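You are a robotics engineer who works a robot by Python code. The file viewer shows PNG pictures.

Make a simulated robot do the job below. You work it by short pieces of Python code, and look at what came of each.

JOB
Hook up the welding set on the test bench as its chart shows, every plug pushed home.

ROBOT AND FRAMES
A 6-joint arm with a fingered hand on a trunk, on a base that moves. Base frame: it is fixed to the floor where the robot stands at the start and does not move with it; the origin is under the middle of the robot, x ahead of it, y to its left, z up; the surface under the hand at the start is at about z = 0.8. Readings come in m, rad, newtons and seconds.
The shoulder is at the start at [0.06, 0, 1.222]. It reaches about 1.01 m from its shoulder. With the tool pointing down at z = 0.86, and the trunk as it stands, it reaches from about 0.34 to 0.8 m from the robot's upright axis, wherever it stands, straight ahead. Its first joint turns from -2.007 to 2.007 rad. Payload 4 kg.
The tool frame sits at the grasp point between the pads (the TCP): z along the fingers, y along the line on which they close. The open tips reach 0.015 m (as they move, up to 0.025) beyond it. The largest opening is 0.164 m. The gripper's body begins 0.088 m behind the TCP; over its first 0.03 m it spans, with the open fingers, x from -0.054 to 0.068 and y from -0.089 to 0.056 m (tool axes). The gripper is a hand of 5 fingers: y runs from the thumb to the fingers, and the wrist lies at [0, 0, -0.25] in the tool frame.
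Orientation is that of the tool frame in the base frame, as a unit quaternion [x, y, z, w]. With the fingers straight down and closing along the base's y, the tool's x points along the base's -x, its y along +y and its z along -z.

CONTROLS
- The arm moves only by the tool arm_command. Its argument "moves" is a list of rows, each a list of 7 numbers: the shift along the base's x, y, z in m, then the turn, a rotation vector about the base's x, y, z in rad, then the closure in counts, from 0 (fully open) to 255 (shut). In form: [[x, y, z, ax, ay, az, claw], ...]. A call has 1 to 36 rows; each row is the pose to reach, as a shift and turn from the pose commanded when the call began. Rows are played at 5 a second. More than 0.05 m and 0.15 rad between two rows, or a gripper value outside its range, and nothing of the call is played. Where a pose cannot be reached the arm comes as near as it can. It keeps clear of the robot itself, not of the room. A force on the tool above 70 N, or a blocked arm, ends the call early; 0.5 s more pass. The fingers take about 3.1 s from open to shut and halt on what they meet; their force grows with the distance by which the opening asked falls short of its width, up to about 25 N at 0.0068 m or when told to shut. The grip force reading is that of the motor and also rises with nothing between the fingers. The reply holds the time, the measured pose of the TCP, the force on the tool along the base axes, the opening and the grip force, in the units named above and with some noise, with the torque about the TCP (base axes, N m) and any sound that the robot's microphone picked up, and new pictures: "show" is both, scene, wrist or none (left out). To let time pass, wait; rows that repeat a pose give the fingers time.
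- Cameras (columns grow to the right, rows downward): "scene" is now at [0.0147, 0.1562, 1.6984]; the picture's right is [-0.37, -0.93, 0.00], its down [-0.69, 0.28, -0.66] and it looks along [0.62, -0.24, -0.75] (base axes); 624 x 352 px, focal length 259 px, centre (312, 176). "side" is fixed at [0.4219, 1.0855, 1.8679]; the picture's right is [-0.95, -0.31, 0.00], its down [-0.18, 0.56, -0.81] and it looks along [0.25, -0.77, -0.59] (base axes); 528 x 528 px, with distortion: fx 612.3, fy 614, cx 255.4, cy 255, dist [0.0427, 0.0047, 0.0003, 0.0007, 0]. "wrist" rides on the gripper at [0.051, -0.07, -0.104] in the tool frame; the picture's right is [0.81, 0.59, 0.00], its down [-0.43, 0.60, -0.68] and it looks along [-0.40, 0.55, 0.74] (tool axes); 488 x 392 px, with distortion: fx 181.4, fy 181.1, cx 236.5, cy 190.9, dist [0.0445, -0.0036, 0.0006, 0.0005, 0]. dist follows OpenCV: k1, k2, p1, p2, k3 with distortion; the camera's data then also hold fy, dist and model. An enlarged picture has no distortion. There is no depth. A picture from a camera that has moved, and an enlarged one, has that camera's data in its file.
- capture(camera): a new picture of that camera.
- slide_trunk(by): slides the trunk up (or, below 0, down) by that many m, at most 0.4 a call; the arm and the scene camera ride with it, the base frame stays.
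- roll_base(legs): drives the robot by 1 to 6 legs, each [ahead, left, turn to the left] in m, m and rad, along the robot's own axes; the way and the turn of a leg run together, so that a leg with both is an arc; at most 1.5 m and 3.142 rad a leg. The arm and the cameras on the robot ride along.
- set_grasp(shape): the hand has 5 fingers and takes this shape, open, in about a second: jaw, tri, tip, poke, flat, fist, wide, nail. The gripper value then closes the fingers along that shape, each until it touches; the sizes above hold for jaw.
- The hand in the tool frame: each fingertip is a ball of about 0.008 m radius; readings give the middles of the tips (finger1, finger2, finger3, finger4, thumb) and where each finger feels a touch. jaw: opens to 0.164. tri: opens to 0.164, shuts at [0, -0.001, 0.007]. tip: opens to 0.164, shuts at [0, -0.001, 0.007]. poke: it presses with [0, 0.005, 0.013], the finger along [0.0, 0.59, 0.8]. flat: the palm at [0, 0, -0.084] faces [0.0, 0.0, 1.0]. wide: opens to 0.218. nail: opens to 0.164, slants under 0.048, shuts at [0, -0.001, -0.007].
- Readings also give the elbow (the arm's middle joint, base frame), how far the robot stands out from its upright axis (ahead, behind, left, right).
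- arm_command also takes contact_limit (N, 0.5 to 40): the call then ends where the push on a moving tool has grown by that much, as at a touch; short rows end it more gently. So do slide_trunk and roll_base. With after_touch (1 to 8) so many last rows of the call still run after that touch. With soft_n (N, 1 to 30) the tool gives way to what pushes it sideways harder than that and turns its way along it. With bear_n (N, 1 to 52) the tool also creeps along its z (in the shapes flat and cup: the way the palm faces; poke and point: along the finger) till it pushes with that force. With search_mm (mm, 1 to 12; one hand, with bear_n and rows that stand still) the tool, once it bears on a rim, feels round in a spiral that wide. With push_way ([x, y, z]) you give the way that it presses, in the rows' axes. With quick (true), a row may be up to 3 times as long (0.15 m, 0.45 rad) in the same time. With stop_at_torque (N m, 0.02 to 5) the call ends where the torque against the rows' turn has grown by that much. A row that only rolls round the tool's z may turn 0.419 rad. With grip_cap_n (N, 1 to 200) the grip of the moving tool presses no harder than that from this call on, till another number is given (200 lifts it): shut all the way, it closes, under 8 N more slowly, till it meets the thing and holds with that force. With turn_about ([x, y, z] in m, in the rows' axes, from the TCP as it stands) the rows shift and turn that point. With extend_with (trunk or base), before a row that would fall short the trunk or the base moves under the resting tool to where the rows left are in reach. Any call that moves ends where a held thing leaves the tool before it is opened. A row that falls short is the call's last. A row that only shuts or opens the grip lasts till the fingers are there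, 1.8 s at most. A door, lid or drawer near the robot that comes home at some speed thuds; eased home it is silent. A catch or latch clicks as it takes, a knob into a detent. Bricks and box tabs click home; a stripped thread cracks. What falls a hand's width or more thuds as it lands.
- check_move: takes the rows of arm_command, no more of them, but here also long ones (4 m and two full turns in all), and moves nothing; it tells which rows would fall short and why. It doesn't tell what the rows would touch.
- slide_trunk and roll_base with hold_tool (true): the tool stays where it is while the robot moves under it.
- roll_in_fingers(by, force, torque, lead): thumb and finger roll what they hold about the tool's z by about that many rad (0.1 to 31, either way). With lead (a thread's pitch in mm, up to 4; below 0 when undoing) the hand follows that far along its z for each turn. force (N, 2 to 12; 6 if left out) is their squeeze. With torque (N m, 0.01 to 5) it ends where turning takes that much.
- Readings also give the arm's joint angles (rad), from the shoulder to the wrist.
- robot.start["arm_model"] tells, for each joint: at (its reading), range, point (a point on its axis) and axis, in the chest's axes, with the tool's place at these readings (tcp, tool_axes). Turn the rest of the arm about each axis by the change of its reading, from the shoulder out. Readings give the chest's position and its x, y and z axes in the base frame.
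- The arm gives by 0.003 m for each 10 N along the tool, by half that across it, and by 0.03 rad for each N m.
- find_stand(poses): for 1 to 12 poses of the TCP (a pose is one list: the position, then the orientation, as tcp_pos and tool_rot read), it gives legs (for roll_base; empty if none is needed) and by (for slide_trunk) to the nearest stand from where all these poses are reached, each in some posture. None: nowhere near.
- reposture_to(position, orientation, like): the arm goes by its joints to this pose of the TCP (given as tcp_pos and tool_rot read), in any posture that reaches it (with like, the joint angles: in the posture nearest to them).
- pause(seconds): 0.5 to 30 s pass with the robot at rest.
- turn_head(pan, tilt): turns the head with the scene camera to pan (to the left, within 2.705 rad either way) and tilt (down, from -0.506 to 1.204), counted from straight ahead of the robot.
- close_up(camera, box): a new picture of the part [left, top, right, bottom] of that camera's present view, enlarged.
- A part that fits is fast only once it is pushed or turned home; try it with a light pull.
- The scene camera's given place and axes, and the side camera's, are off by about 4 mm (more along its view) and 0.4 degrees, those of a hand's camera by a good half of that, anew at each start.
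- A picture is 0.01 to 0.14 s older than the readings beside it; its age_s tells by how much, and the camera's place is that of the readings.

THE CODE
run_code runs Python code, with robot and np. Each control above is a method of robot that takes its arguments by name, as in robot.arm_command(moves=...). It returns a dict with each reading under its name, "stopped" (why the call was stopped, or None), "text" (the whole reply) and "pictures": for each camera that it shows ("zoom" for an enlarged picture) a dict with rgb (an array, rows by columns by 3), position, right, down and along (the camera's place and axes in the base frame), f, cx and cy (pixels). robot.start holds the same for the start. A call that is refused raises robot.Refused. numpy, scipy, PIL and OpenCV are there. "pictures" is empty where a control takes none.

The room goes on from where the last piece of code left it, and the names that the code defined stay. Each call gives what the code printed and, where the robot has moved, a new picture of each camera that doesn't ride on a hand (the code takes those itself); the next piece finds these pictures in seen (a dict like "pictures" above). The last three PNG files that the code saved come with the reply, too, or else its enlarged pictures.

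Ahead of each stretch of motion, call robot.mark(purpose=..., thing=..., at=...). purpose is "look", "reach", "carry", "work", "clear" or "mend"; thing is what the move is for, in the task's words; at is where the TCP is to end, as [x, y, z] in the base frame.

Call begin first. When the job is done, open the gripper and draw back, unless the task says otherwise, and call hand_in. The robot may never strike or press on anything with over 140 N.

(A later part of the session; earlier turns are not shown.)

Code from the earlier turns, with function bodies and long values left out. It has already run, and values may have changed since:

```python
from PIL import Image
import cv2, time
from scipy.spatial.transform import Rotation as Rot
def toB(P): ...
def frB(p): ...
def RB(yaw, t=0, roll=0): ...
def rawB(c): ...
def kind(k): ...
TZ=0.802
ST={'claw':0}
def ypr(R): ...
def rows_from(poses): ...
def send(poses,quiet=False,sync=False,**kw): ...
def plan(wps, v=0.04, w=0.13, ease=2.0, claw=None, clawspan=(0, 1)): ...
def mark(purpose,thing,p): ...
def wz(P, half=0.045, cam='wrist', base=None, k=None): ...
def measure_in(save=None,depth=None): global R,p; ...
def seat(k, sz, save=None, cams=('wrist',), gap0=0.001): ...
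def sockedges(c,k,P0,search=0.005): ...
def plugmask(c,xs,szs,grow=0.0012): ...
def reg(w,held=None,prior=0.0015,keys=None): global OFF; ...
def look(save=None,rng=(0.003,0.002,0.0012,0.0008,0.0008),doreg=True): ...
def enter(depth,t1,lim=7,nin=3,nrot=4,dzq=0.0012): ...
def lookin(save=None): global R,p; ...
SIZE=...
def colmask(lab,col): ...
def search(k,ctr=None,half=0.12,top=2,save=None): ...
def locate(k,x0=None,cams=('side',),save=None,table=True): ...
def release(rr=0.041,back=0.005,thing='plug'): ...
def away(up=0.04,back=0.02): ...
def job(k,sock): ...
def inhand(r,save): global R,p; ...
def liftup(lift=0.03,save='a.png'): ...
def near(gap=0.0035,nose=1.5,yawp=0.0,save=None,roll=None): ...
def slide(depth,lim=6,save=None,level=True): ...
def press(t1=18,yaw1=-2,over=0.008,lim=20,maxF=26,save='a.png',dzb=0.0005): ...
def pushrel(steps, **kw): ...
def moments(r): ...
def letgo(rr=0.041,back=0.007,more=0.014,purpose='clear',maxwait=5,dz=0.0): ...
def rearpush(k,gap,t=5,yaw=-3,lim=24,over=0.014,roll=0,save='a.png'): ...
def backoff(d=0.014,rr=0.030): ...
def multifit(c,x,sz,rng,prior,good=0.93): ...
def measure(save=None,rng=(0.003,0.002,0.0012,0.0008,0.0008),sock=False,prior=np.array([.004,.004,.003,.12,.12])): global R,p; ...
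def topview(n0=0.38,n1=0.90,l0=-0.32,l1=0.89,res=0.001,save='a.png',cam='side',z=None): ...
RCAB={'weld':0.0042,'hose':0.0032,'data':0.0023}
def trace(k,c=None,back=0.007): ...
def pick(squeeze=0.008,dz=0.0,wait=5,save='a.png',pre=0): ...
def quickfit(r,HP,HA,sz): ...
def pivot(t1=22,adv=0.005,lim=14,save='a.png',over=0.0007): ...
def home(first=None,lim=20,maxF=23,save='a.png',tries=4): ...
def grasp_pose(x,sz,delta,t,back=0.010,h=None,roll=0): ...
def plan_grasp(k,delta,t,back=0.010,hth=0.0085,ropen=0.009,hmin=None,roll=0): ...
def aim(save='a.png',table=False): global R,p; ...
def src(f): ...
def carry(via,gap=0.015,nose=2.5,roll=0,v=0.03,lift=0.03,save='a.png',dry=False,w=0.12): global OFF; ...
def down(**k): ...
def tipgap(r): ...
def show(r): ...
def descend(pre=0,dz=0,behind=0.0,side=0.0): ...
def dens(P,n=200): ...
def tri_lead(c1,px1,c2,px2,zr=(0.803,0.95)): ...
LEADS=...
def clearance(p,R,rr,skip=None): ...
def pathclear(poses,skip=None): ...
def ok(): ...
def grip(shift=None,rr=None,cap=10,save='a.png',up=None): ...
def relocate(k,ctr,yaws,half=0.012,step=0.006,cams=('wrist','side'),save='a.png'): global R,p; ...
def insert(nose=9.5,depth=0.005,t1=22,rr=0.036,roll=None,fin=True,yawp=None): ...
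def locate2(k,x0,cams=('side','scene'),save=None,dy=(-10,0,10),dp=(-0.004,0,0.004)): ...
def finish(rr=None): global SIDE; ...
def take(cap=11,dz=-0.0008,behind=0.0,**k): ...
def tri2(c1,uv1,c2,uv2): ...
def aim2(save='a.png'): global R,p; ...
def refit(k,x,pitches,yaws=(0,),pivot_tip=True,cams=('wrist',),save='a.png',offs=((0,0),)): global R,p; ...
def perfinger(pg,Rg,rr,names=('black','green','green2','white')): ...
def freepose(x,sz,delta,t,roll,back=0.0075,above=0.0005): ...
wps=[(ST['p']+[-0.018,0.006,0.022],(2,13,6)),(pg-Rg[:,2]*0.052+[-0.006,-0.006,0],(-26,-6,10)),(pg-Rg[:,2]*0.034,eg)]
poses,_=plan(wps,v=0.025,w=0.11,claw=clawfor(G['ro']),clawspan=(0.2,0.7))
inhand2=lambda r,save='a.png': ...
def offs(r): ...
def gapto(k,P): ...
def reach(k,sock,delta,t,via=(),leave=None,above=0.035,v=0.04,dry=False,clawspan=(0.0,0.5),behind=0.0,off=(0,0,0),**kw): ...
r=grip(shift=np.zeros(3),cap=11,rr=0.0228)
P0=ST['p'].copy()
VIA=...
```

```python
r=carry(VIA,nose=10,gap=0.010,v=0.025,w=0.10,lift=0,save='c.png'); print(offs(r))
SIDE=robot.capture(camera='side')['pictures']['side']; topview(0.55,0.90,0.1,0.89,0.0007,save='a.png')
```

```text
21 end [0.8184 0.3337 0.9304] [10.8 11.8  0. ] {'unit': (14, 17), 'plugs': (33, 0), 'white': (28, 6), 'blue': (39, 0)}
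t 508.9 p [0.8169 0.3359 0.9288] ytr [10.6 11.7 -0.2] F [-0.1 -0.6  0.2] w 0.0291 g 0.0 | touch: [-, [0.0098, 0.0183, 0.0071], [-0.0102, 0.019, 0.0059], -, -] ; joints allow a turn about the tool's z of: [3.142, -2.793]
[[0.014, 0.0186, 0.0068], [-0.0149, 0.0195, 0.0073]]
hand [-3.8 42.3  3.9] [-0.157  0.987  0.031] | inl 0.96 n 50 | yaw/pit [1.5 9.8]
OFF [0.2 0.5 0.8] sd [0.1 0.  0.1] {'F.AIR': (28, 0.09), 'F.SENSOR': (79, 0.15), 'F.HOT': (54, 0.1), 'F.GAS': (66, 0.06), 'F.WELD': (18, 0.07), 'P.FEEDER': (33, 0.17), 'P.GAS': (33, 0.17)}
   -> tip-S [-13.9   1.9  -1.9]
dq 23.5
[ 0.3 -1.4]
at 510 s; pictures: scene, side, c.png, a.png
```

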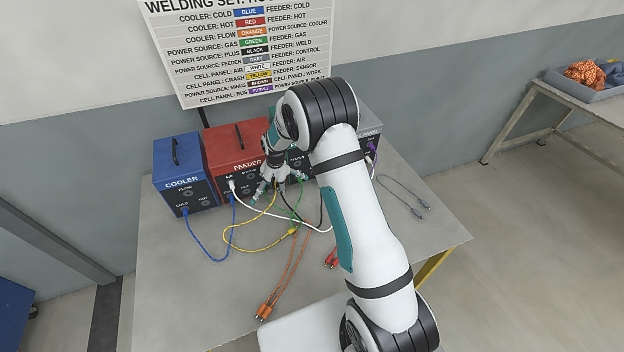

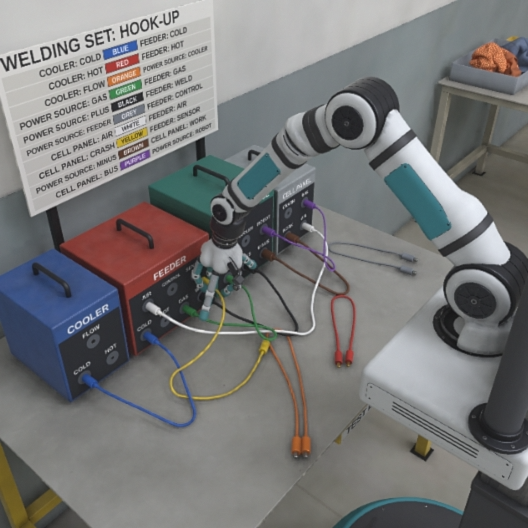

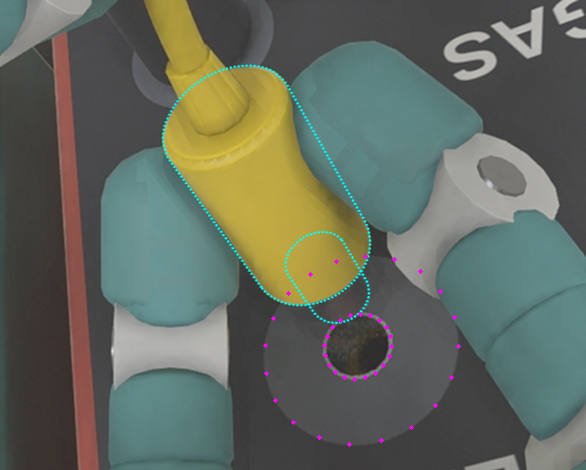

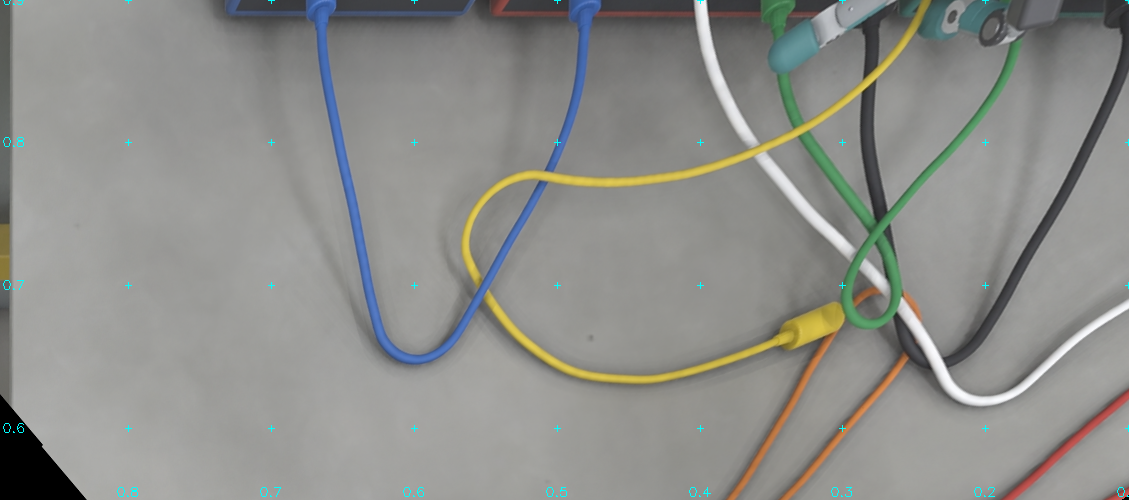

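```python
import time
def skew(v):
    S=np.zeros(v.shape[:-1]+(3,3)); S[...,0,1]=-v[...,2]; S[...,0,2]=v[...,1]; S[...,1,0]=v[...,2]; S[...,1,2]=-v[...,0]; S[...,2,0]=-v[...,1]; S[...,2,1]=v[...,0]; return S
def resamp(P,n):
    P=np.asarray(P,float); s=np.r_[0,np.cumsum(np.linalg.norm(np.diff(P,axis=0),axis=1))]; u=np.linspace(0,s[-1],n+1); return np.stack([np.interp(u,s,P[:,j]) for j in range(P.shape[1])],1)
def frames(D):
    D=D/np.linalg.norm(D,axis=1)[:,None]; y=np.cross([0,0,1.],D); y/=np.linalg.norm(y,axis=1)[:,None]; return np.stack([D,y,np.cross(D,y)],2)
class Rod:
    # my own toy model of a lead: a chain from the held plug's face to the free plug's face
    def __init__(s,P,kd,Lg=0.09,mp=0.15,mu=0.5,tw=0.7,tau=0.05,n=30,rest=None):
        sz=SIZE[kd]; s.sz=sz; s.rl=RCAB[kd]; s.mu=mu; s.tau=tau; Lp=sz[1]+0.010
        P=np.asarray(P,float); Q=resamp(P,600); sl=np.linalg.norm(np.diff(Q,axis=0),axis=1).sum(); i=int(round(Lp/sl*600))
        X=np.vstack([Q[0],resamp(Q[i:601-i],n),Q[-1]]); D=np.diff(X,axis=0); s.l=np.linalg.norm(D,axis=1); s.R=frames(D); s.x0=X[0].copy(); s.n=len(D)
        Df=D.copy() if rest is None else np.diff(np.vstack([(q:=resamp(rest,600))[0],resamp(q[i:601-i],n),q[-1]]),axis=0); Df[:,2]=0; Rf=frames(Df); s.rest=np.einsum('nji,njk->nik',Rf[:-1],Rf[1:])
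        ll=s.l[1]; s.k=Lg**3*9.81/ll*np.array([tw,1,1]); seg=[];off=[];m=[];r=[]
        for j in range(1,s.n-1):
            for f in(0.25,0.75): seg.append(j); off.append(f*ll); m.append(ll/2); r.append(s.rl)
        for o,mm,rr in((0.003,0.05,0.0035),(0.010+0.006,0.3,sz[0]),(0.010+sz[1]/2,0.3,sz[0]),(Lp-0.006,0.3,sz[0]),(Lp+sz[3]-sz[2],0.05,sz[2])): seg.append(s.n-1); off.append(o); m.append(mm*mp); r.append(rr)
        s.seg,s.off,s.m,s.r=map(np.array,(seg,off,m,r)); s.mask=(np.arange(1,s.n)[None]<=s.seg[:,None]).astype(float); s.P=s.pts()[1]; s.V=0*s.P; s.obs=np.zeros((0,4)); s.ko=400.
    def pts(s):
        X=np.vstack([s.x0,s.x0+np.cumsum(s.R[:,:,0]*s.l[:,None],0)]); return X,X[s.seg]+s.R[s.seg,:,0]*s.off[:,None]
    def phi(s): return Rot.from_matrix(np.einsum('nji,nkj,nkl->nil',s.rest,s.R[:-1],s.R[1:])).as_rotvec()
    def contacts(s,P):
        C=[]; on=(P[:,0]>0.388)&(P[:,1]<0.885)&(P[:,1]>-0.315)&(P[:,2]>TZ-0.01)
        d=P[:,2]-s.r-TZ
        for i in np.where(on&(d<0.002))[0]: C.append((i,0,0,1.,d[i],3000.))
        d=0.884-P[:,0]-s.r
        for i in np.where((d<0.002)&(P[:,2]<1.03)&(P[:,1]<0.74)&(P[:,1]>-0.17))[0]: C.append((i,-1.,0,0,d[i],3000.))
        if len(s.obs):
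            dd,j=s.tree.query(P); d=dd-s.r-s.obs[j,3]
            for i in np.where(d<0.002)[0]: C.append((i,*((P[i]-s.obs[j[i],:3])/max(dd[i],1e-6)),d[i],s.ko))
        return np.array(C).reshape(-1,6)
    def setobs(s,names,extra=()):
        from scipy.spatial import cKDTree
        O=[np.c_[resamp(LEADS[k],400),np.full(401,RCAB[kind(k+'1')])] for k in names]+list(extra); s.obs=np.vstack(O); s.tree=cKDTree(s.obs[:,:3])
    def step(s,x0,R0,h=0.025,it=5):
        Pp=s.P; Rp=s.R.copy(); php=s.phi(); Ph=Pp+h*s.V*0.97+h*h*np.array([0,0,-9.81]); s.x0=x0; s.R[0]=R0; nj=s.n-1
        for _ in range(it):
            X,P=s.pts(); J=-skew(P[:,None]-X[None,1:s.n])*s.mask[:,:,None,None]; J=J.transpose(0,2,1,3).reshape(len(P),3,3*nj)
            Jf=J.reshape(-1,3*nj); wm=np.repeat(s.m/h/h,3); H=Jf.T@(Jf*wm[:,None]); g=Jf.T@(wm*(P-Ph).ravel())
            ph=s.phi(); M=s.k*(ph+s.tau/h*(ph-php)); g+=np.einsum('nij,nj->ni',s.R[1:],M).ravel(); K=np.einsum('nij,j,nkj->nik',s.R[1:],s.k*(1+s.tau/h),s.R[1:])
            for j in range(nj): H[3*j:3*j+3,3*j:3*j+3]+=K[j]
            C=s.contacts(P)
            if len(C):
                i=C[:,0].astype(int); nn=C[:,1:4]; d=C[:,4]; kc=C[:,5]; e=0.0001; pen=0.5*(np.sqrt(d*d+e*e)-d); N=kc*pen; dN=kc*np.maximum(pen/np.sqrt(d*d+e*e),0.002)
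                Jn=np.einsum('ci,cij->cj',nn,J[i]); H+=Jn.T@(Jn*dN[:,None]); g-=Jn.T@N
                arm=-nn*s.r[i,None]; dw=Rot.from_matrix(np.einsum('nij,nkj->nik',s.R[s.seg[i]],Rp[s.seg[i]])).as_rotvec(); u=P[i]-Pp[i]+np.cross(dw,arm); T=np.eye(3)-nn[:,:,None]*nn[:,None]; u=np.einsum('cij,cj->ci',T,u)
                Jc=J[i]+(-skew(arm)[:,None]*s.mask[i][:,:,None,None]).transpose(0,2,1,3).reshape(len(i),3,3*nj); Jc=np.einsum('cij,cjk->cik',T,Jc).reshape(-1,3*nj)
                wf=np.repeat(s.mu*np.minimum(N,5)/np.sqrt((u*u).sum(1)+(h*0.002)**2),3); H+=Jc.T@(Jc*wf[:,None]); g+=Jc.T@(wf*u.ravel())
            dq=-np.linalg.solve(H,g).reshape(nj,3); cw=np.cumsum(dq,0); mx=np.abs(cw).max(); cw*=min(1,0.3/max(mx,1e-9)); s.R[1:]=Rot.from_rotvec(cw).as_matrix()@s.R[1:]
        P=s.pts()[1]; s.V=(P-Pp)/h; s.P=P
    def run(s,poses,HP,HA,settle=0.5,sub=6,ref=None):
        # poses: tool poses, 0.2 s apart, the first one being where the rod's plug is now
        if ref is None: s.Rt=poses[0][1].T@s.R[0]; s.xt=poses[0][1].T@(s.x0-poses[0][0])
        tr=[s.pts()[0]]; poses=list(poses)+[poses[-1]]*int(settle/0.2+0.99)
        for a,b in zip(poses[:-1],poses[1:]):
            rv=Rot.from_matrix(b[1]@a[1].T).as_rotvec()
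            for u in np.arange(1,sub+1)/sub:
                Rr=Rot.from_rotvec(rv*u).as_matrix()@a[1]; s.step(a[0]+(b[0]-a[0])*u+Rr@s.xt,Rr@s.Rt,h=0.2/sub)
            tr.append(s.pts()[0])
        return np.array(tr)
def drawrods(trs,save='a.png',n0=0.36,n1=0.90,l0=-0.33,l1=0.92,res=0.0011,skip=(),every=4):
    im=np.full((int((n1-n0)/res),int((l1-l0)/res),3),170,np.uint8); f=lambda P:np.stack([(l1-P[:,1])/res,(n1-P[:,0])/res],1).astype(np.int32)
    COL={'white':(255,255,255),'blue':(30,60,220),'brown':(110,60,30),'purple':(140,50,200),'black':(0,0,0),'green':(20,140,40),'yellow':(230,210,0),'red':(210,30,30),'orange':(240,120,0),'grey':(100,110,130)}
    cv2.polylines(im,[f(np.array([[0.388,-.315],[.388,.885],[.9,.885],[.9,-.315]]))],True,(90,90,90),1)
    for k,L in LEADS.items():
        if k not in skip:
            for q in f(L): cv2.circle(im,tuple(map(int,q)),2,COL.get(k,(0,0,0)),-1)
    for n in np.arange(0.4,0.9,0.1):
        for l in np.arange(-0.3,0.91,0.1): cv2.drawMarker(im,(int((l1-l)/res),int((n1-n)/res)),(0,255,255),cv2.MARKER_CROSS,7,1)
    for l in np.arange(-0.3,0.91,0.1): cv2.putText(im,'%.1f'%l,(int((l1-l)/res)-12,im.shape[0]-4),0,0.45,(0,0,0),1)
    cs=[(255,230,0),(255,0,255),(255,60,0),(0,220,220),(120,255,0),(255,160,160)]
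    for c,tr in zip(cs*3,trs):
        if every:
            for X in tr[::every]: cv2.polylines(im,[f(X)],False,tuple(int(0.5*(a+170)) for a in c),1,cv2.LINE_AA)
        cv2.polylines(im,[f(tr[:,-1])],False,c,1,cv2.LINE_AA); cv2.polylines(im,[f(tr[-1])],False,c,2,cv2.LINE_AA); cv2.polylines(im,[f(tr[-1][-2:])],False,c,9,cv2.LINE_AA)
    Image.fromarray(im).save(save)
Y0=dens([(.7635,.5381,.812),(.7711,.5723,.812),(.779,.61,.809),(.789,.66,.805),(.812,.73,.805),(.832,.79,.805),(.838,.825,.805),(.826,.845,.805),(.805,.848,.805),(.789,.83,.805),(.775,.79,.805),(.757,.72,.805),(.745,.65,.806),(.7308,.582,.812),(.7222,.548,.812)],300)
STsave={k:(v.copy() if hasattr(v,'copy') else v) for k,v in ST.items()}
def planfrom(p0,e0,wps,**k):
    keep=dict(ST); ST.update(p=np.array(p0,float),R=RB(*e0),yaw=e0[0]); poses,_=plan(wps,**k); ST.update(keep); return [(np.array(p0,float),RB(*e0),keep['claw'])]+poses
pathY=planfrom(P0,(-92,0,0),[(np.array(a),(e[0]-9.5,)+tuple(e[1:])) for a,e in VIA]+[(ST['p'].copy(),(-9.5,11.8,0))],v=0.025,w=0.10)
t0=time.time(); trs=[]
for Lg,mp,mu in((0.09,0.15,0.5),(0.13,0.15,0.5),(0.13,0.05,0.3)):
    rod=Rod(Y0,'data',Lg=Lg,mp=mp,mu=mu); rod.setobs(['white','green','black']); trs.append(rod.run(pathY,None,None)); print(np.round(trs[-1][-1][[0,1,16,-2,-1]],3).tolist(),time.time()-t0)
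drawrods(trs)
```

```text
[[0.864, 0.325, 0.935], [0.823, 0.34, 0.926], [0.87, 0.552, 0.805], [0.646, 0.556, 0.811], [0.623, 0.517, 0.813]] 2.820542335510254
[[0.864, 0.325, 0.935], [0.823, 0.34, 0.926], [0.821, 0.565, 0.809], [0.56, 0.477, 0.811], [0.517, 0.461, 0.813]] 5.552291631698608
[[0.864, 0.325, 0.935], [0.823, 0.34, 0.926], [0.732, 0.557, 0.807], [0.541, 0.357, 0.81], [0.509, 0.326, 0.814]] 8.379278659820557
at 510 s; pictures: a.png
```

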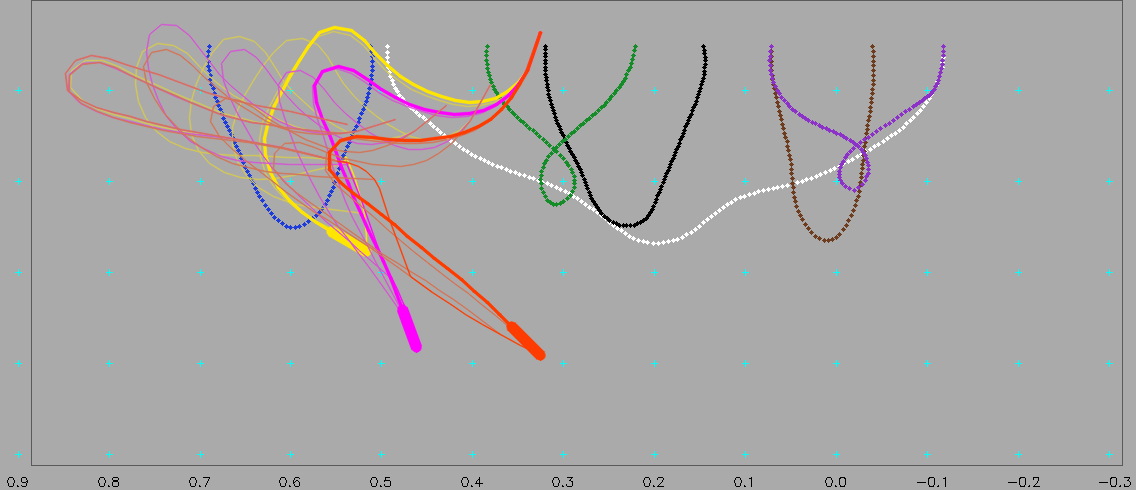

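```python
c1=wz(np.array([0.73,0.43,0.85]),0.19,'side',base=SIDE); c2=wz(np.array([0.73,0.43,0.85]),0.17,'scene')
def showc(c,fn,sc=1.7,step=50):
    im=Image.fromarray(c['rgb']); im=np.array(im.resize((int(im.width*sc),int(im.height*sc)),Image.LANCZOS))
    for x in range(0,c['rgb'].shape[1],step):
        cv2.putText(im,str(x),(int(x*sc),12),0,0.4,(0,255,255),1)
        for y in range(0,c['rgb'].shape[0],step): cv2.drawMarker(im,(int(x*sc),int(y*sc)),(0,255,255),cv2.MARKER_CROSS,5,1)
    for y in range(0,c['rgb'].shape[0],step): cv2.putText(im,str(y),(0,int(y*sc)),0,0.4,(0,255,255),1)
    Image.fromarray(im).save(fn)
showc(c1,'a.png',2); showc(c2,'b.png',2)
```

```text
at 510 s; pictures: a.png, b.png
```

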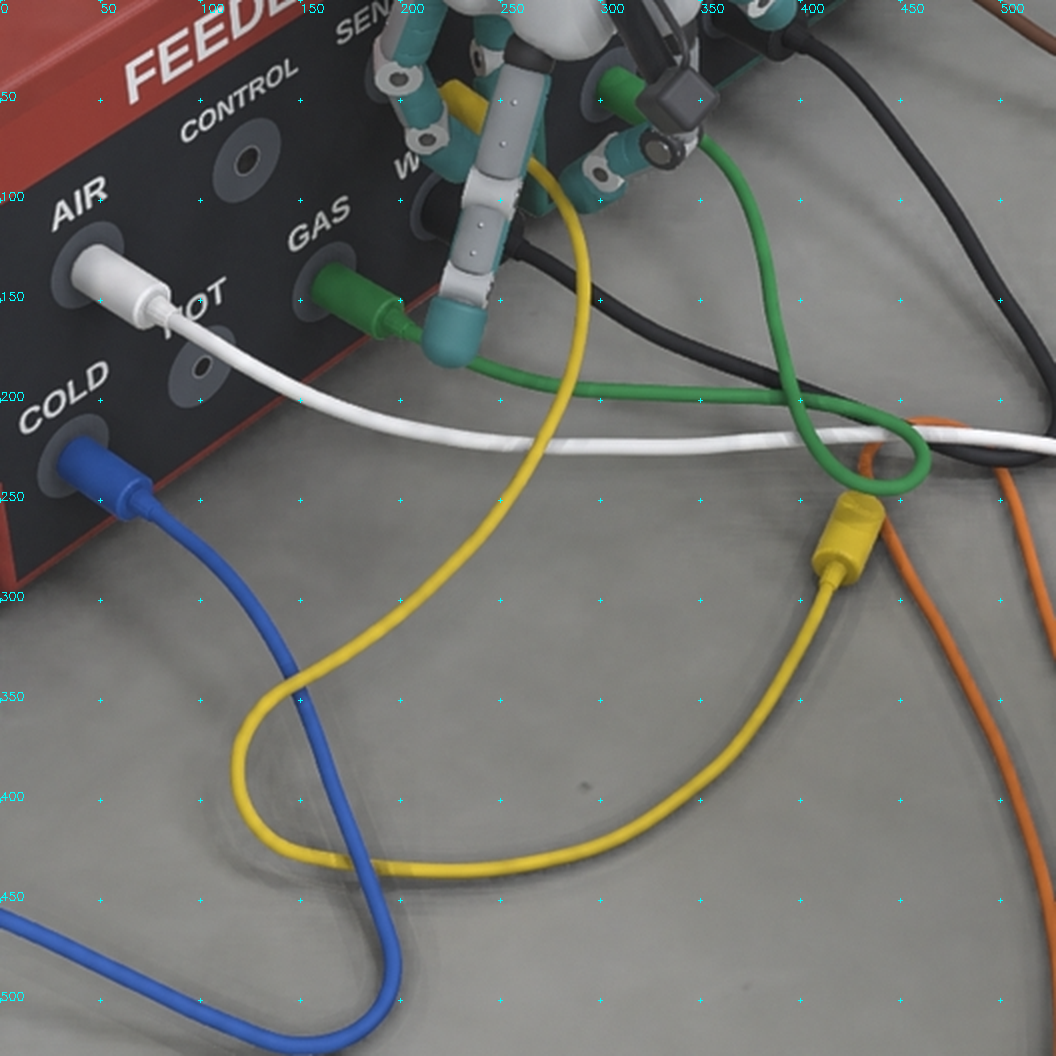

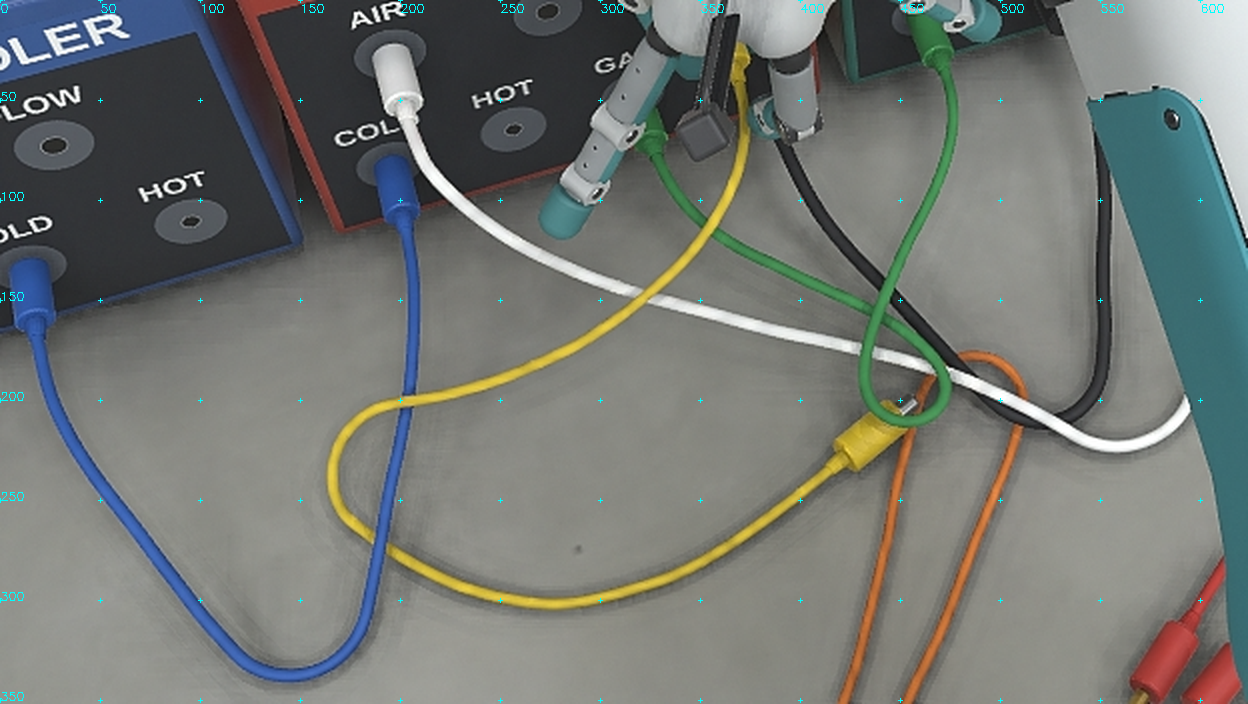

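```python
h2=lambda L:np.array(L,float)/2
ys=h2([(533,160),(570,205),(583,270),(578,350),(545,440),(490,530),(410,605),(340,660),(280,695),(248,730),(238,775),(255,825),(295,852),(370,867),(470,871),(590,850),(690,790),(760,715),(805,635),(832,580)])
yc=h2([(740,85),(742,150),(722,215),(680,268),(620,320),(560,355),(480,385),(400,402),(360,415),(335,455),(335,500),(360,532),(420,570),(490,597),(560,604),(650,587),(730,550),(790,505),(835,467)])
Ya=tri_lead(c1,ys[:11],c2,[yc[:11]],zr=(0.803,0.95)); Yb=tri_lead(c1,ys[11:],c2,[yc[9:]],zr=(0.803,0.84)); print(np.round(np.vstack([Ya,Yb]),3))
W=tri_lead(c1,h2([(175,320),(260,378),(360,420),(460,438),(560,446),(700,445),(830,436),(950,435),(1040,443)]),c2,[h2([(408,120),(440,185),(510,242),(600,283),(700,313),(850,347),(950,374),(1030,412),(1110,446),(1160,432)])]); print(np.round(W,3))
Gr=tri_lead(c1,h2([(410,328),(500,374),(600,390),(720,397),(820,403),(890,425)]),c2,[h2([(656,155),(690,212),(750,255),(820,286),(890,322),(935,362),(946,392)])]); print(np.round(Gr,3))
Gr2=tri_lead(c1,h2([(705,142),(745,195),(768,280),(785,370),(805,430),(840,475),(885,488)]),c2,[h2([(945,65),(953,120),(930,200),(895,270),(868,345),(868,400),(895,422),(925,418)])]); print(np.round(Gr2,3))
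ims=locate2('yellow2',[0.678,0.30,-65],save='a.png')
```

```text
[[0.813 0.338 0.926 0.645]
 [0.789 0.344 0.921 0.415]
 [0.775 0.353 0.903 0.453]
 [0.759 0.374 0.887 0.143]
 [0.745 0.407 0.874 0.259]
 [0.728 0.453 0.874 0.025]
 [0.767 0.458 0.815 0.047]
 [0.752 0.507 0.836 0.066]
 [0.754 0.534 0.839 0.197]
 [0.777 0.531 0.803 0.267]
 [0.741 0.566 0.834 0.396]
 [0.726 0.574 0.826 0.55 ]
 [0.712 0.569 0.819 0.391]
 [0.69  0.555 0.815 0.178]
 [0.667 0.531 0.809 0.477]
 [0.645 0.494 0.804 0.338]
 [0.63  0.459 0.815 0.084]
 [0.642 0.408 0.803 2.05 ]
 [0.655 0.367 0.803 0.405]
 [0.659 0.347 0.813 0.625]]
[[0.839 0.493 0.936 0.557]
 [0.805 0.486 0.924 0.581]
 [0.779 0.464 0.904 0.263]
 [0.757 0.437 0.889 0.428]
 [0.741 0.403 0.871 0.331]
 [0.718 0.353 0.849 0.188]
 [0.695 0.305 0.834 0.343]
 [0.668 0.266 0.823 0.117]
 [0.642 0.244 0.819 0.507]]
[[0.839 0.382 0.858 0.161]
 [0.8   0.374 0.851 0.282]
 [0.768 0.354 0.848 0.261]
 [0.738 0.319 0.838 0.255]
 [0.707 0.296 0.837 0.319]
 [0.682 0.285 0.833 0.28 ]]
[[0.829 0.223 0.856 0.237]
 [0.797 0.236 0.853 0.065]
 [0.761 0.264 0.847 0.305]
 [0.724 0.297 0.845 0.221]
 [0.699 0.316 0.842 0.335]
 [0.674 0.324 0.84  0.184]
 [0.659 0.317 0.838 0.04 ]]
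yellow2 [0.6763 0.3092 0.8121] [-67.2  -0.1] inl 0.90 n 200
at 510 s; pictures: a.png
```

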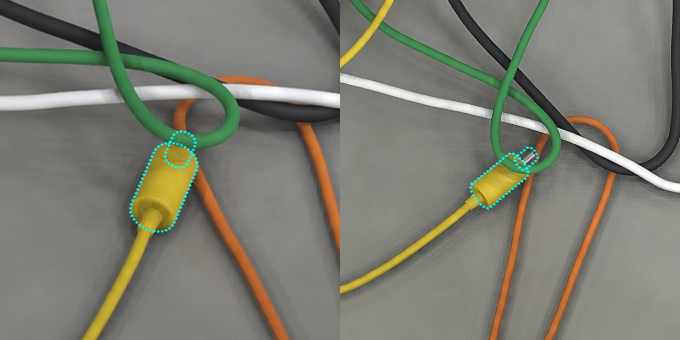

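```python
LEADS['green']=dens([(0.849,.384,.857),(0.80,.374,.852),(0.768,.354,.847),(0.738,.319,.84),(0.707,.296,.837),(0.682,.287,.835),(0.662,.297,.836),(0.659,.315,.838),(0.674,.324,.84),(0.699,.316,.843),(0.724,.297,.846),(0.761,.264,.848),(0.797,.236,.853),(0.829,.223,.856),(0.849,.221,.857)],120)
Yobs=dens([(0.858,.340,.934),(0.824,.339,.928),(0.793,.343,.919),(0.773,.355,.903),(0.759,.374,.888),(0.745,.407,.875),(0.743,.46,.855),(0.751,.507,.839),(0.753,.536,.838),(0.742,.565,.833),(0.726,.574,.826),(0.710,.569,.819),(0.69,.555,.812),(0.667,.531,.807),(0.645,.494,.805),(0.634,.455,.805),(0.639,.408,.805),(0.654,.365,.809),(0.6627,.3415,.812),(0.6763,.3092,.812)],300)
plen=lambda P:np.linalg.norm(np.diff(P,axis=0),axis=1).sum()
print(plen(Y0),plen(Yobs))
pathY=planfrom(P0,(-82.5,0,0),[(np.array(a),e) for a,e in VIA]+[(ST['p'].copy(),(10.8,11.8,0))],v=0.025,w=0.10)
# the pinch turned the plug from -102.5 to -93 first
pre=[(P0,RB(-92,0,0),0),(P0,RB(-87,0,0),0)]
B=LEADS['blue']; Bup=B[(B[:,0]>0.742)&(B[:,1]<0.6)]; exB=[np.c_[resamp(Bup,100),np.full(101,0.0032)]]
def simY(**k):
    rod=Rod(Y0,'data',**k); rod.setobs(['white','green','black'],extra=exB)
    rod.Rt=pre[0][1].T@rod.R[0]; rod.xt=pathY[0][1].T@(np.array([0.7655,0.5405,0.812])-P0); rod.x0=P0+pre[0][1]@rod.xt
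    tr=rod.run(pre+pathY,None,None,ref=1); e=np.linalg.norm(resamp(tr[-1],30)-resamp(Yobs,30),axis=1); return tr,e,rod
t0=time.time(); res=[]
for Lg in(0.10,0.13,0.17):
    for mp,mu in((0.03,0.3),(0.1,0.3),(0.03,0.7),(0.1,0.1)):
        tr,e,_=simY(Lg=Lg,mp=mp,mu=mu); res.append((e.mean(),tr,(Lg,mp,mu))); print(Lg,mp,mu,'err %.0f end %.0f'%(e.mean()*1000,e[-1]*1000),np.round(tr[-1][-1],3))
print(time.time()-t0); res.sort(key=lambda t:t[0]); drawrods([np.array([resamp(Yobs,32)])]+[r_[1] for r_ in res[:4]],every=0)
```

```text
0.6589140456370901 0.6660155422171816
0.1 0.03 0.3 err 74 end 286 [0.481 0.518 0.815]
0.1 0.1 0.3 err 68 end 235 [0.503 0.468 0.814]
0.1 0.03 0.7 err 111 end 346 [0.532 0.623 0.815]
0.1 0.1 0.1 err 77 end 131 [0.62  0.191 0.814]
0.13 0.03 0.3 err 58 end 145 [0.547 0.242 0.814]
0.13 0.1 0.3 err 49 end 134 [0.554 0.255 0.813]
0.13 0.03 0.7 err 79 end 302 [0.491 0.547 0.814]
0.13 0.1 0.1 err 136 end 188 [0.834 0.206 0.814]
0.17 0.03 0.3 err 130 end 182 [0.835 0.219 0.813]
0.17 0.1 0.3 err 128 end 181 [0.834 0.221 0.813]
0.17 0.03 0.7 err 109 end 169 [0.829 0.238 0.813]
0.17 0.1 0.1 err 152 end 204 [0.872 0.253 0.813]
35.364370584487915
at 510 s; pictures: a.png
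```

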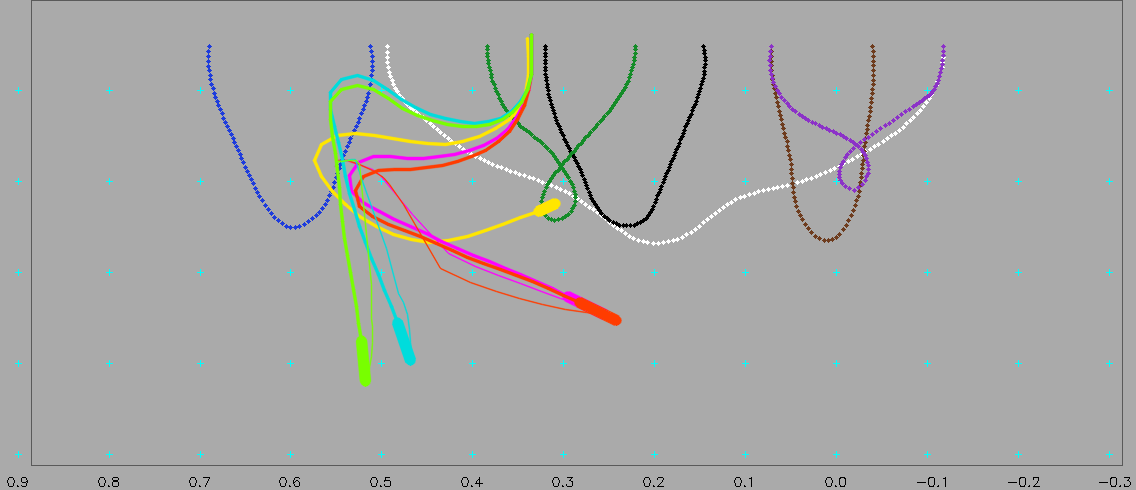

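```python
t0=time.time(); res=[]
for Lg in(0.11,0.13,0.16):
    for mp,mu,tau in((0.3,0.3,0.05),(0.8,0.3,0.05),(0.3,0.15,0.05),(0.3,0.6,0.5),(0.15,0.4,0.5),(0.8,0.1,0.05)):
        tr,e,_=simY(Lg=Lg,mp=mp,mu=mu,tau=tau); res.append((e.mean(),tr,(Lg,mp,mu,tau))); print(Lg,mp,mu,tau,'err %.0f end %.0f'%(e.mean()*1000,e[-1]*1000),np.round(tr[-1][-1],3))
print(time.time()-t0); res.sort(key=lambda t:t[0]); drawrods([np.array([resamp(Yobs,32)])]+[r_[1] for r_ in res[:4]],every=0); print([r_[2] for r_ in res[:4]])
```

```text
0.11 0.3 0.3 0.05 err 48 end 130 [0.561 0.37  0.812]
0.11 0.8 0.3 0.05 err 119 end 208 [0.659 0.516 0.811]
0.11 0.3 0.15 0.05 err 45 end 87 [0.632 0.234 0.812]
0.11 0.3 0.6 0.5 err 119 end 214 [0.642 0.52  0.812]
0.11 0.15 0.4 0.5 err 65 end 190 [0.533 0.434 0.813]
0.11 0.8 0.1 0.05 err 70 end 116 [0.745 0.216 0.812]
0.13 0.3 0.3 0.05 err 31 end 104 [0.577 0.278 0.812]
0.13 0.8 0.3 0.05 err 66 end 129 [0.583 0.398 0.811]
0.13 0.3 0.15 0.05 err 108 end 157 [0.787 0.198 0.812]
0.13 0.3 0.6 0.5 err 53 end 106 [0.595 0.377 0.812]
0.13 0.15 0.4 0.5 err 43 end 88 [0.626 0.237 0.813]
0.13 0.8 0.1 0.05 err 115 end 166 [0.81  0.211 0.812]
0.16 0.3 0.3 0.05 err 113 end 164 [0.813 0.217 0.812]
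0.16 0.8 0.3 0.05 err 121 end 176 [0.848 0.271 0.811]
0.16 0.3 0.15 0.05 err 138 end 191 [0.852 0.234 0.812]
0.16 0.3 0.6 0.5 err 136 end 193 [0.869 0.322 0.812]
0.16 0.15 0.4 0.5 err 117 end 175 [0.836 0.238 0.812]
0.16 0.8 0.1 0.05 err 143 end 195 [0.861 0.244 0.812]
51.64175367355347
[(0.13, 0.3, 0.3, 0.05), (0.13, 0.15, 0.4, 0.5), (0.11, 0.3, 0.15, 0.05), (0.11, 0.3, 0.3, 0.05)]
at 510 s; pictures: a.png
```

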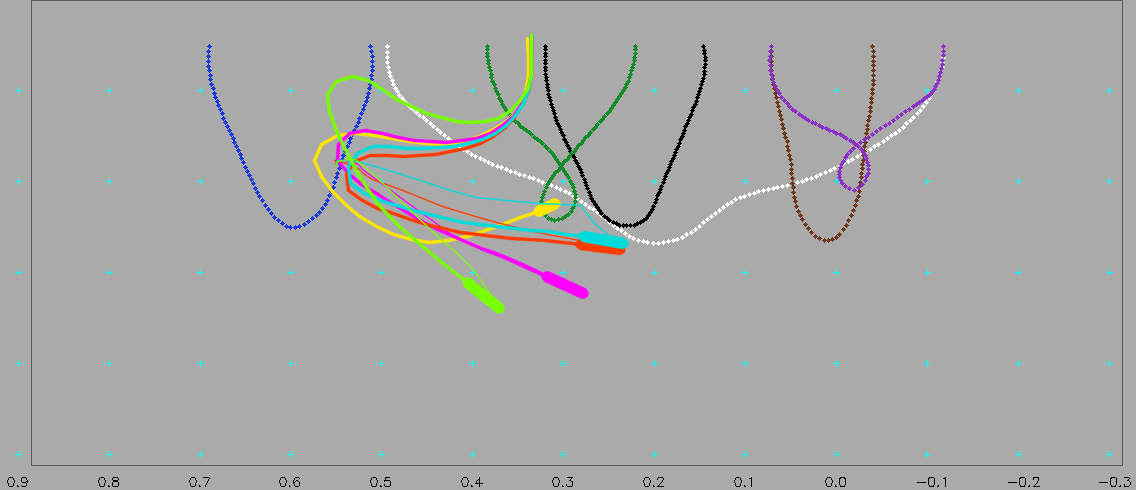

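```python
def cur(): return ST['p'].copy(),tuple(ypr(ST['R']))
def side_elev(trs,save,every=3):
    res=0.0011; im=np.full((560,1136,3),170,np.uint8); f=lambda P:np.stack([(0.92-P[:,1])/res,(1.40-P[:,2])/res],1).astype(np.int32)
    cv2.line(im,(0,int((1.4-TZ)/res)),(1136,int((1.4-TZ)/res)),(60,60,60),1)
    for k,c in(('blue',(30,60,220)),('white',(255,255,255)),('green',(20,140,40))): cv2.polylines(im,[f(LEADS[k])],False,c,2)
    for c,tr in zip([(255,230,0),(255,0,255),(255,60,0),(0,220,220)],trs):
        for X in tr[::every]: cv2.polylines(im,[f(X)],False,tuple(int(0.5*(a+170)) for a in c),1,cv2.LINE_AA)
        cv2.polylines(im,[f(tr[:,-1])],False,c,1,cv2.LINE_AA); cv2.polylines(im,[f(tr[-1])],False,c,2,cv2.LINE_AA)
    Image.fromarray(im).save(save)
PARS=[dict(Lg=0.13,mp=0.3,mu=0.3),dict(Lg=0.13,mp=0.12,mu=0.4),dict(Lg=0.16,mp=0.4,mu=0.6)]
def simnow(wps,pars=PARS,v=0.03,w=0.10,obs=('white','green','black'),P=None,rest=None,kd='data',extra=(),start=None,settle=0.6):
    p0,e0=cur() if start is None else start; path=planfrom(p0,e0,[(np.array(a,float),e) for a,e in wps],v=v,w=w); out=[]
    for k in pars:
        rod=Rod(Yobs if P is None else P,kd,rest=Y0 if P is None else rest,**k); rod.setobs(obs,extra=extra); out.append(rod.run(path,None,None,settle=settle))
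    return out,path
A=[((0.77,0.40,0.99),(-25,20,0)),((0.72,0.58,1.08),(-75,35,0)),((0.68,0.64,1.25),(-85,55,0))]
trs,path=simnow(A,extra=exB); print(len(path))
for tr in trs: print(np.round(tr[::2,-1],3).tolist())
drawrods(trs,'a.png'); side_elev(trs,'b.png')
```

```text
25
[[0.676, 0.309, 0.812], [0.651, 0.275, 0.812], [0.648, 0.273, 0.812], [0.647, 0.273, 0.813], [0.646, 0.275, 0.813], [0.648, 0.278, 0.813], [0.649, 0.284, 0.813], [0.651, 0.287, 0.813], [0.65, 0.292, 0.812], [0.643, 0.298, 0.812], [0.65, 0.364, 0.81], [0.653, 0.418, 0.809], [0.652, 0.427, 0.809], [0.652, 0.428, 0.809]]
[[0.676, 0.309, 0.812], [0.635, 0.272, 0.813], [0.632, 0.271, 0.813], [0.63, 0.272, 0.814], [0.631, 0.274, 0.814], [0.632, 0.276, 0.814], [0.633, 0.278, 0.814], [0.634, 0.28, 0.814], [0.632, 0.282, 0.813], [0.627, 0.293, 0.812], [0.641, 0.412, 0.811], [0.642, 0.438, 0.81], [0.641, 0.44, 0.81], [0.641, 0.444, 0.81]]
[[0.676, 0.309, 0.812], [0.661, 0.292, 0.812], [0.658, 0.29, 0.812], [0.656, 0.289, 0.812], [0.655, 0.289, 0.812], [0.655, 0.29, 0.812], [0.659, 0.296, 0.812], [0.661, 0.304, 0.812], [0.659, 0.306, 0.811], [0.651, 0.316, 0.81], [0.657, 0.364, 0.809], [0.659, 0.416, 0.809], [0.659, 0.432, 0.81], [0.659, 0.436, 0.81]]
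at 510 s; pictures: a.png, b.png
```

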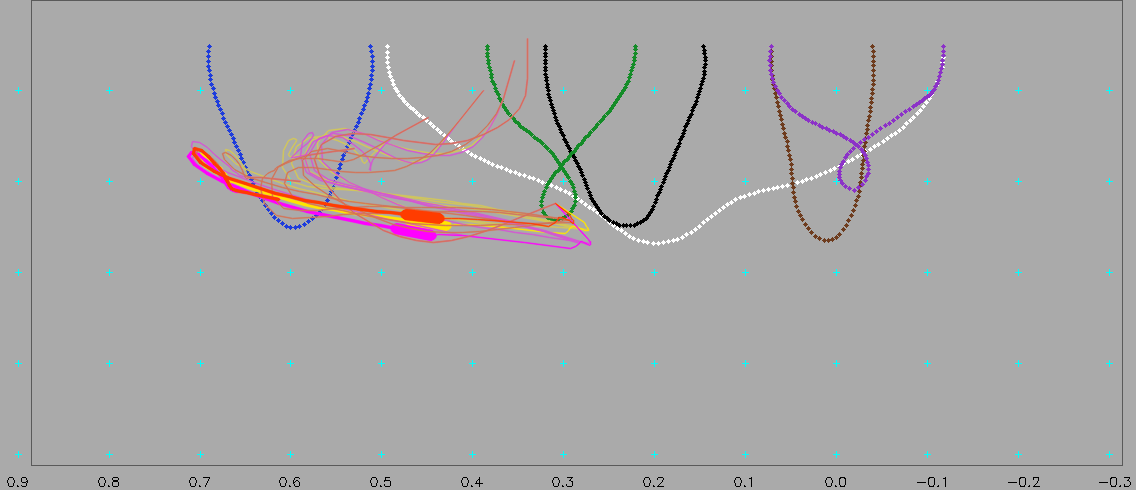

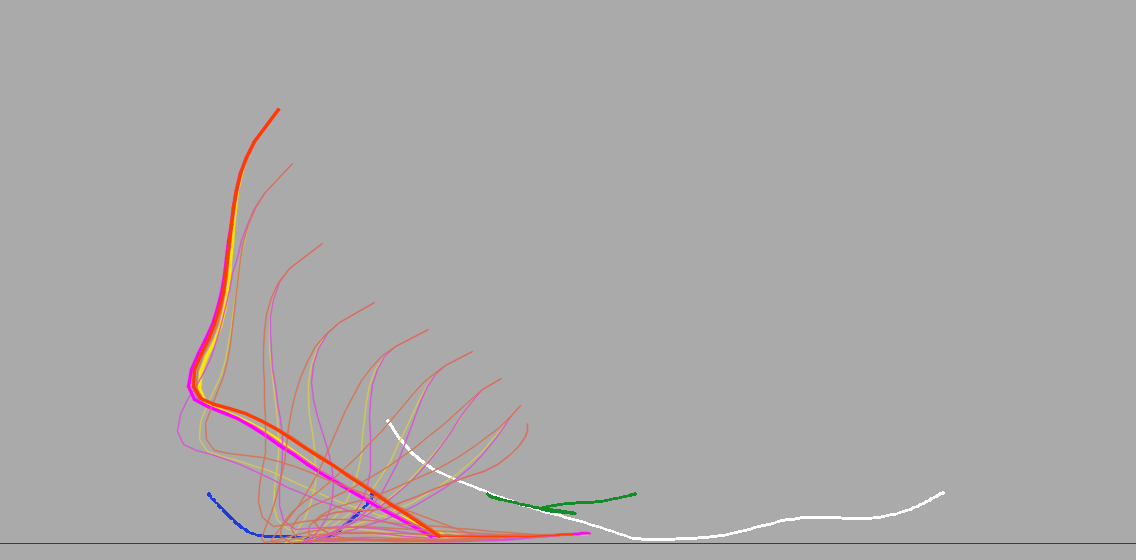

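```python
LEADS['orange']=dens([(.445,.49,.812),(.47,.44,.806),(.51,.395,.805),(.56,.365,.805),(.62,.338,.805),(.675,.308,.805),(.695,.285,.805),(.688,.255,.805),(.66,.25,.805),(.625,.275,.805),(.56,.335,.805),(.50,.395,.805),(.45,.45,.807),(.43,.477,.812)],120)
Bl=B[(B[:,1]>0.57)]; exBl=[np.c_[resamp(Bl,200),np.full(201,0.0032)]]
A=[((0.775,0.385,1.0),(8,22,0)),((0.735,0.58,1.15),(3,38,0)),((0.705,0.73,1.30),(0,50,0)),((0.695,0.74,1.42),(0,55,0))]
Bp=[((0.60,0.68,1.40),(0,55,0)),((0.56,0.62,1.25),(-10,48,0)),((0.62,0.52,1.08),(-20,32,0)),((0.75,0.38,0.975),(0,16,0)),((0.818,0.334,0.93),(10.8,11.8,0))]
t0=time.time(); trs,path=simnow(A+Bp,extra=exB+exBl,obs=('white','green','black','orange'),v=0.035); print(len(path),time.time()-t0)
for i in range(0,len(path),3): print(i,np.round(path[i][0],2),*[np.round(tr[i,-1],3) for tr in trs],'bight',np.round(trs[0][i,16],2))
drawrods(trs,'a.png'); side_elev(trs,'b.png')
```

```text
46 15.467966556549072
0 [0.82 0.33 0.93] [0.676 0.309 0.812] [0.676 0.309 0.812] [0.676 0.309 0.812] bight [0.74 0.57 0.83]
3 [0.78 0.37 0.98] [0.648 0.285 0.812] [0.64  0.285 0.813] [0.66  0.297 0.812] bight [0.74 0.57 0.82]
6 [0.76 0.44 1.05] [0.638 0.283 0.812] [0.629 0.284 0.812] [0.65  0.284 0.811] bight [0.7  0.6  0.83]
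9 [0.74 0.53 1.11] [0.635 0.282 0.812] [0.626 0.283 0.813] [0.65  0.283 0.81 ] bight [0.68 0.6  0.84]
12 [0.73 0.61 1.17] [0.636 0.295 0.81 ] [0.631 0.314 0.81 ] [0.65  0.296 0.809] bight [0.67 0.61 0.89]
15 [0.72 0.69 1.23] [0.661 0.447 0.809] [0.655 0.46  0.81 ] [0.661 0.451 0.81 ] bight [0.67 0.74 0.96]
18 [0.7  0.73 1.32] [0.666 0.553 0.812] [0.662 0.569 0.814] [0.666 0.574 0.813] bight [0.66 0.78 1.05]
21 [0.69 0.74 1.42] [0.69  0.695 0.832] [0.665 0.751 0.843] [0.669 0.74  0.847] bight [0.67 0.8  1.14]
24 [0.6  0.68 1.4 ] [0.575 0.724 0.814] [0.579 0.633 0.833] [0.574 0.684 0.832] bight [0.58 0.78 1.13]
27 [0.57 0.64 1.31] [0.553 0.69  0.812] [0.538 0.588 0.813] [0.534 0.622 0.812] bight [0.46 0.78 1.09]
30 [0.56 0.6  1.22] [0.549 0.686 0.809] [0.539 0.578 0.81 ] [0.531 0.623 0.811] bight [0.36 0.64 1.02]
33 [0.59 0.56 1.13] [0.555 0.697 0.811] [0.602 0.418 0.811] [0.533 0.618 0.81 ] bight [0.42 0.49 0.93]
36 [0.64 0.5  1.06] [0.556 0.714 0.812] [0.626 0.337 0.813] [0.539 0.615 0.809] bight [0.5  0.44 0.84]
39 [0.7  0.43 1.01] [0.554 0.713 0.813] [0.63  0.334 0.813] [0.53  0.613 0.811] bight [0.54 0.42 0.81]
42 [0.77 0.37 0.96] [0.561 0.713 0.812] [0.611 0.293 0.813] [0.532 0.614 0.812] bight [0.54 0.42 0.82]
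45 [0.82 0.33 0.93] [0.571 0.711 0.812] [0.6   0.271 0.814] [0.54  0.615 0.812] bight [0.56 0.4  0.83]
at 510 s; pictures: a.png, b.png
```

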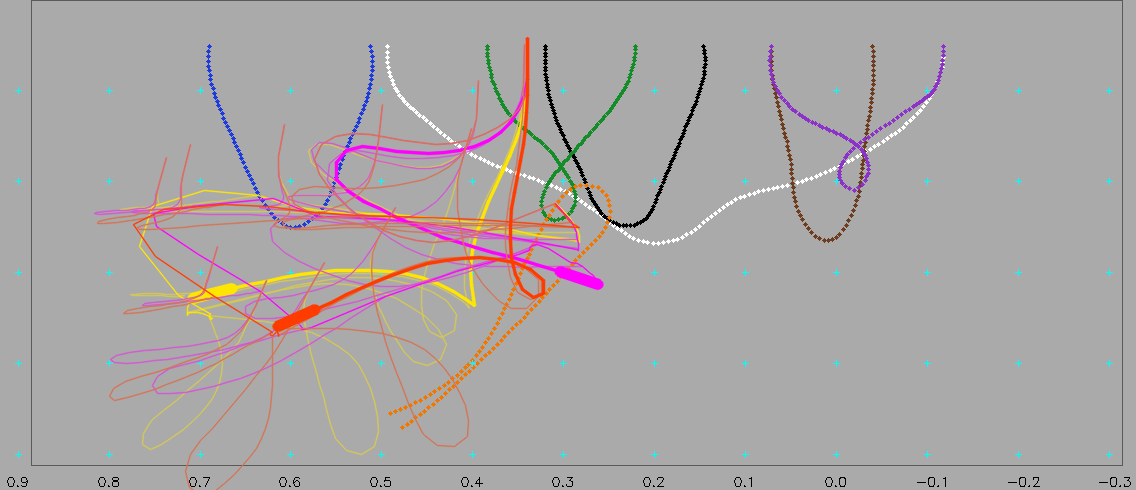

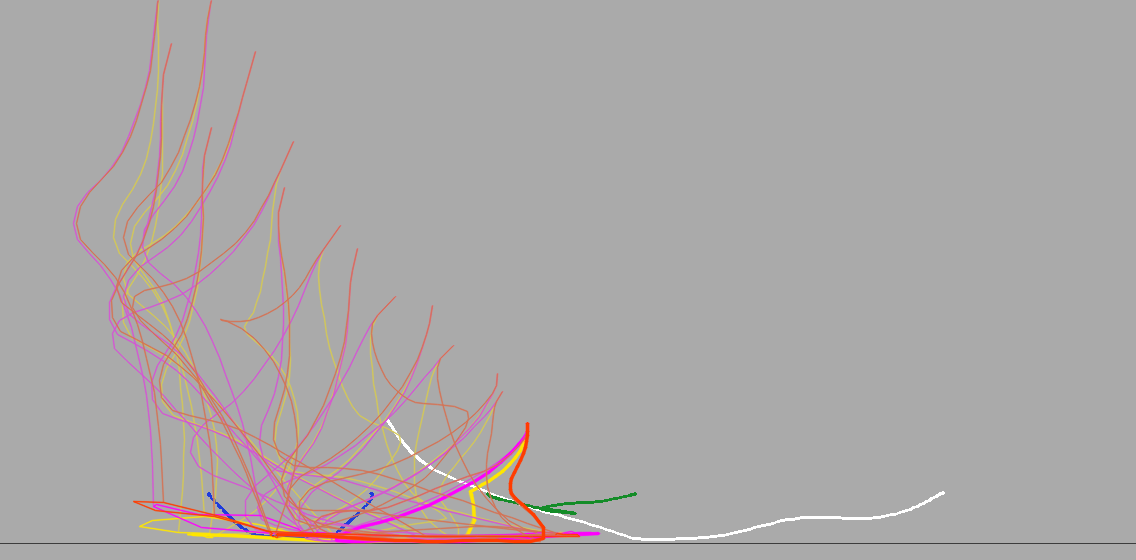

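```python
A=[((0.79,0.375,0.99),(9,21,0)),((0.76,0.56,1.15),(5,38,0)),((0.75,0.685,1.30),(3,50,0)),((0.735,0.665,1.45),(3,56,0))]
wps=[(np.array(a),e) for a,e in A]; poses,_=plan(wps,v=0.032,w=0.10); print(len(poses),pathclear(poses)); print(robot.check_move(moves=rows_from(poses))['text'])
trs,path=simnow(A,extra=exB,obs=('white','green','black','orange'),v=0.032)
for i in range(0,len(trs[0]),2): print(i,np.round(path[min(i,len(path)-1)][0],2),*[np.round(tr[i,-1],3) for tr in trs],'bight',np.round(trs[0][i,16],2))
```

```text
24 {'unit': (19, 0), 'white': (38, 0)}
Traceback (most recent call last):
  File "code220", line 2, in <module>
    wps=[(np.array(a),e) for a,e in A]; poses,_=plan(wps,v=0.032,w=0.10); print(len(poses),pathclear(poses)); print(robot.check_move(moves=rows_from(poses))['text'])
                                                                                                                    ~~~~~~~~~~~~~~~~^^^^^^^^^^^^^^^^^^^^^^^^
Refused: a row must be a list of 7 entries
at 510 s; pictures: none, as the robot has not moved
```

```python
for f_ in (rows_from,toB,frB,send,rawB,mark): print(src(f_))
import types
new={'B','W','A','Bp','Bl','Bup','Gr','Gr2','Ya','Yb','Y0','Yobs','P0','c1','c2','res','pre','t0','path','poses','wps','tr','trs','e','h2','ys','yc','x1','x2','sz1','sz2','tips','pg','eg','Rg','a','k','dl','roll','ims','skew','resamp','frames','cur','plen','rod','Lg','mp','mu','tau','gapto','showc','VIA','LV','PARS','exB','i','r','gap'}
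import dis
for nm,fn in list(globals().items()):
    if isinstance(fn,types.FunctionType) and fn.__globals__ is globals():
        def gl(co):
            s={i.argval for i in dis.get_instructions(co) if i.opname=='LOAD_GLOBAL'}
            for c in co.co_consts:
                if isinstance(c,types.CodeType): s|=gl(c)
            return s
        u=gl(fn.__code__)&new
        if u: print(nm,u)
```

```text
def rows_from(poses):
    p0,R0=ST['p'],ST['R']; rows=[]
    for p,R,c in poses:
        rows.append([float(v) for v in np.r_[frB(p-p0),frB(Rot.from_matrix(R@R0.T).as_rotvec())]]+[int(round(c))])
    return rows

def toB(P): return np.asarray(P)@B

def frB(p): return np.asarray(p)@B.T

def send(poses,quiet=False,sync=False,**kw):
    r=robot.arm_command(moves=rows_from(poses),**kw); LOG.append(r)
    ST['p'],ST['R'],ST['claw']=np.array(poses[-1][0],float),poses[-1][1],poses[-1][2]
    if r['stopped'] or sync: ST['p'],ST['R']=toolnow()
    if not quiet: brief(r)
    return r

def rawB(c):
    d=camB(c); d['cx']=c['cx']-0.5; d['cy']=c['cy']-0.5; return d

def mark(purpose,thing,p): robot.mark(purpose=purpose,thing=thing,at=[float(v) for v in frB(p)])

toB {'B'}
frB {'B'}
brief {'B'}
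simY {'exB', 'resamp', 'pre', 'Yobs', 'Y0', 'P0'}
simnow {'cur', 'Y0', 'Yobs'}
at 510 s; pictures: none, as the robot has not moved
```

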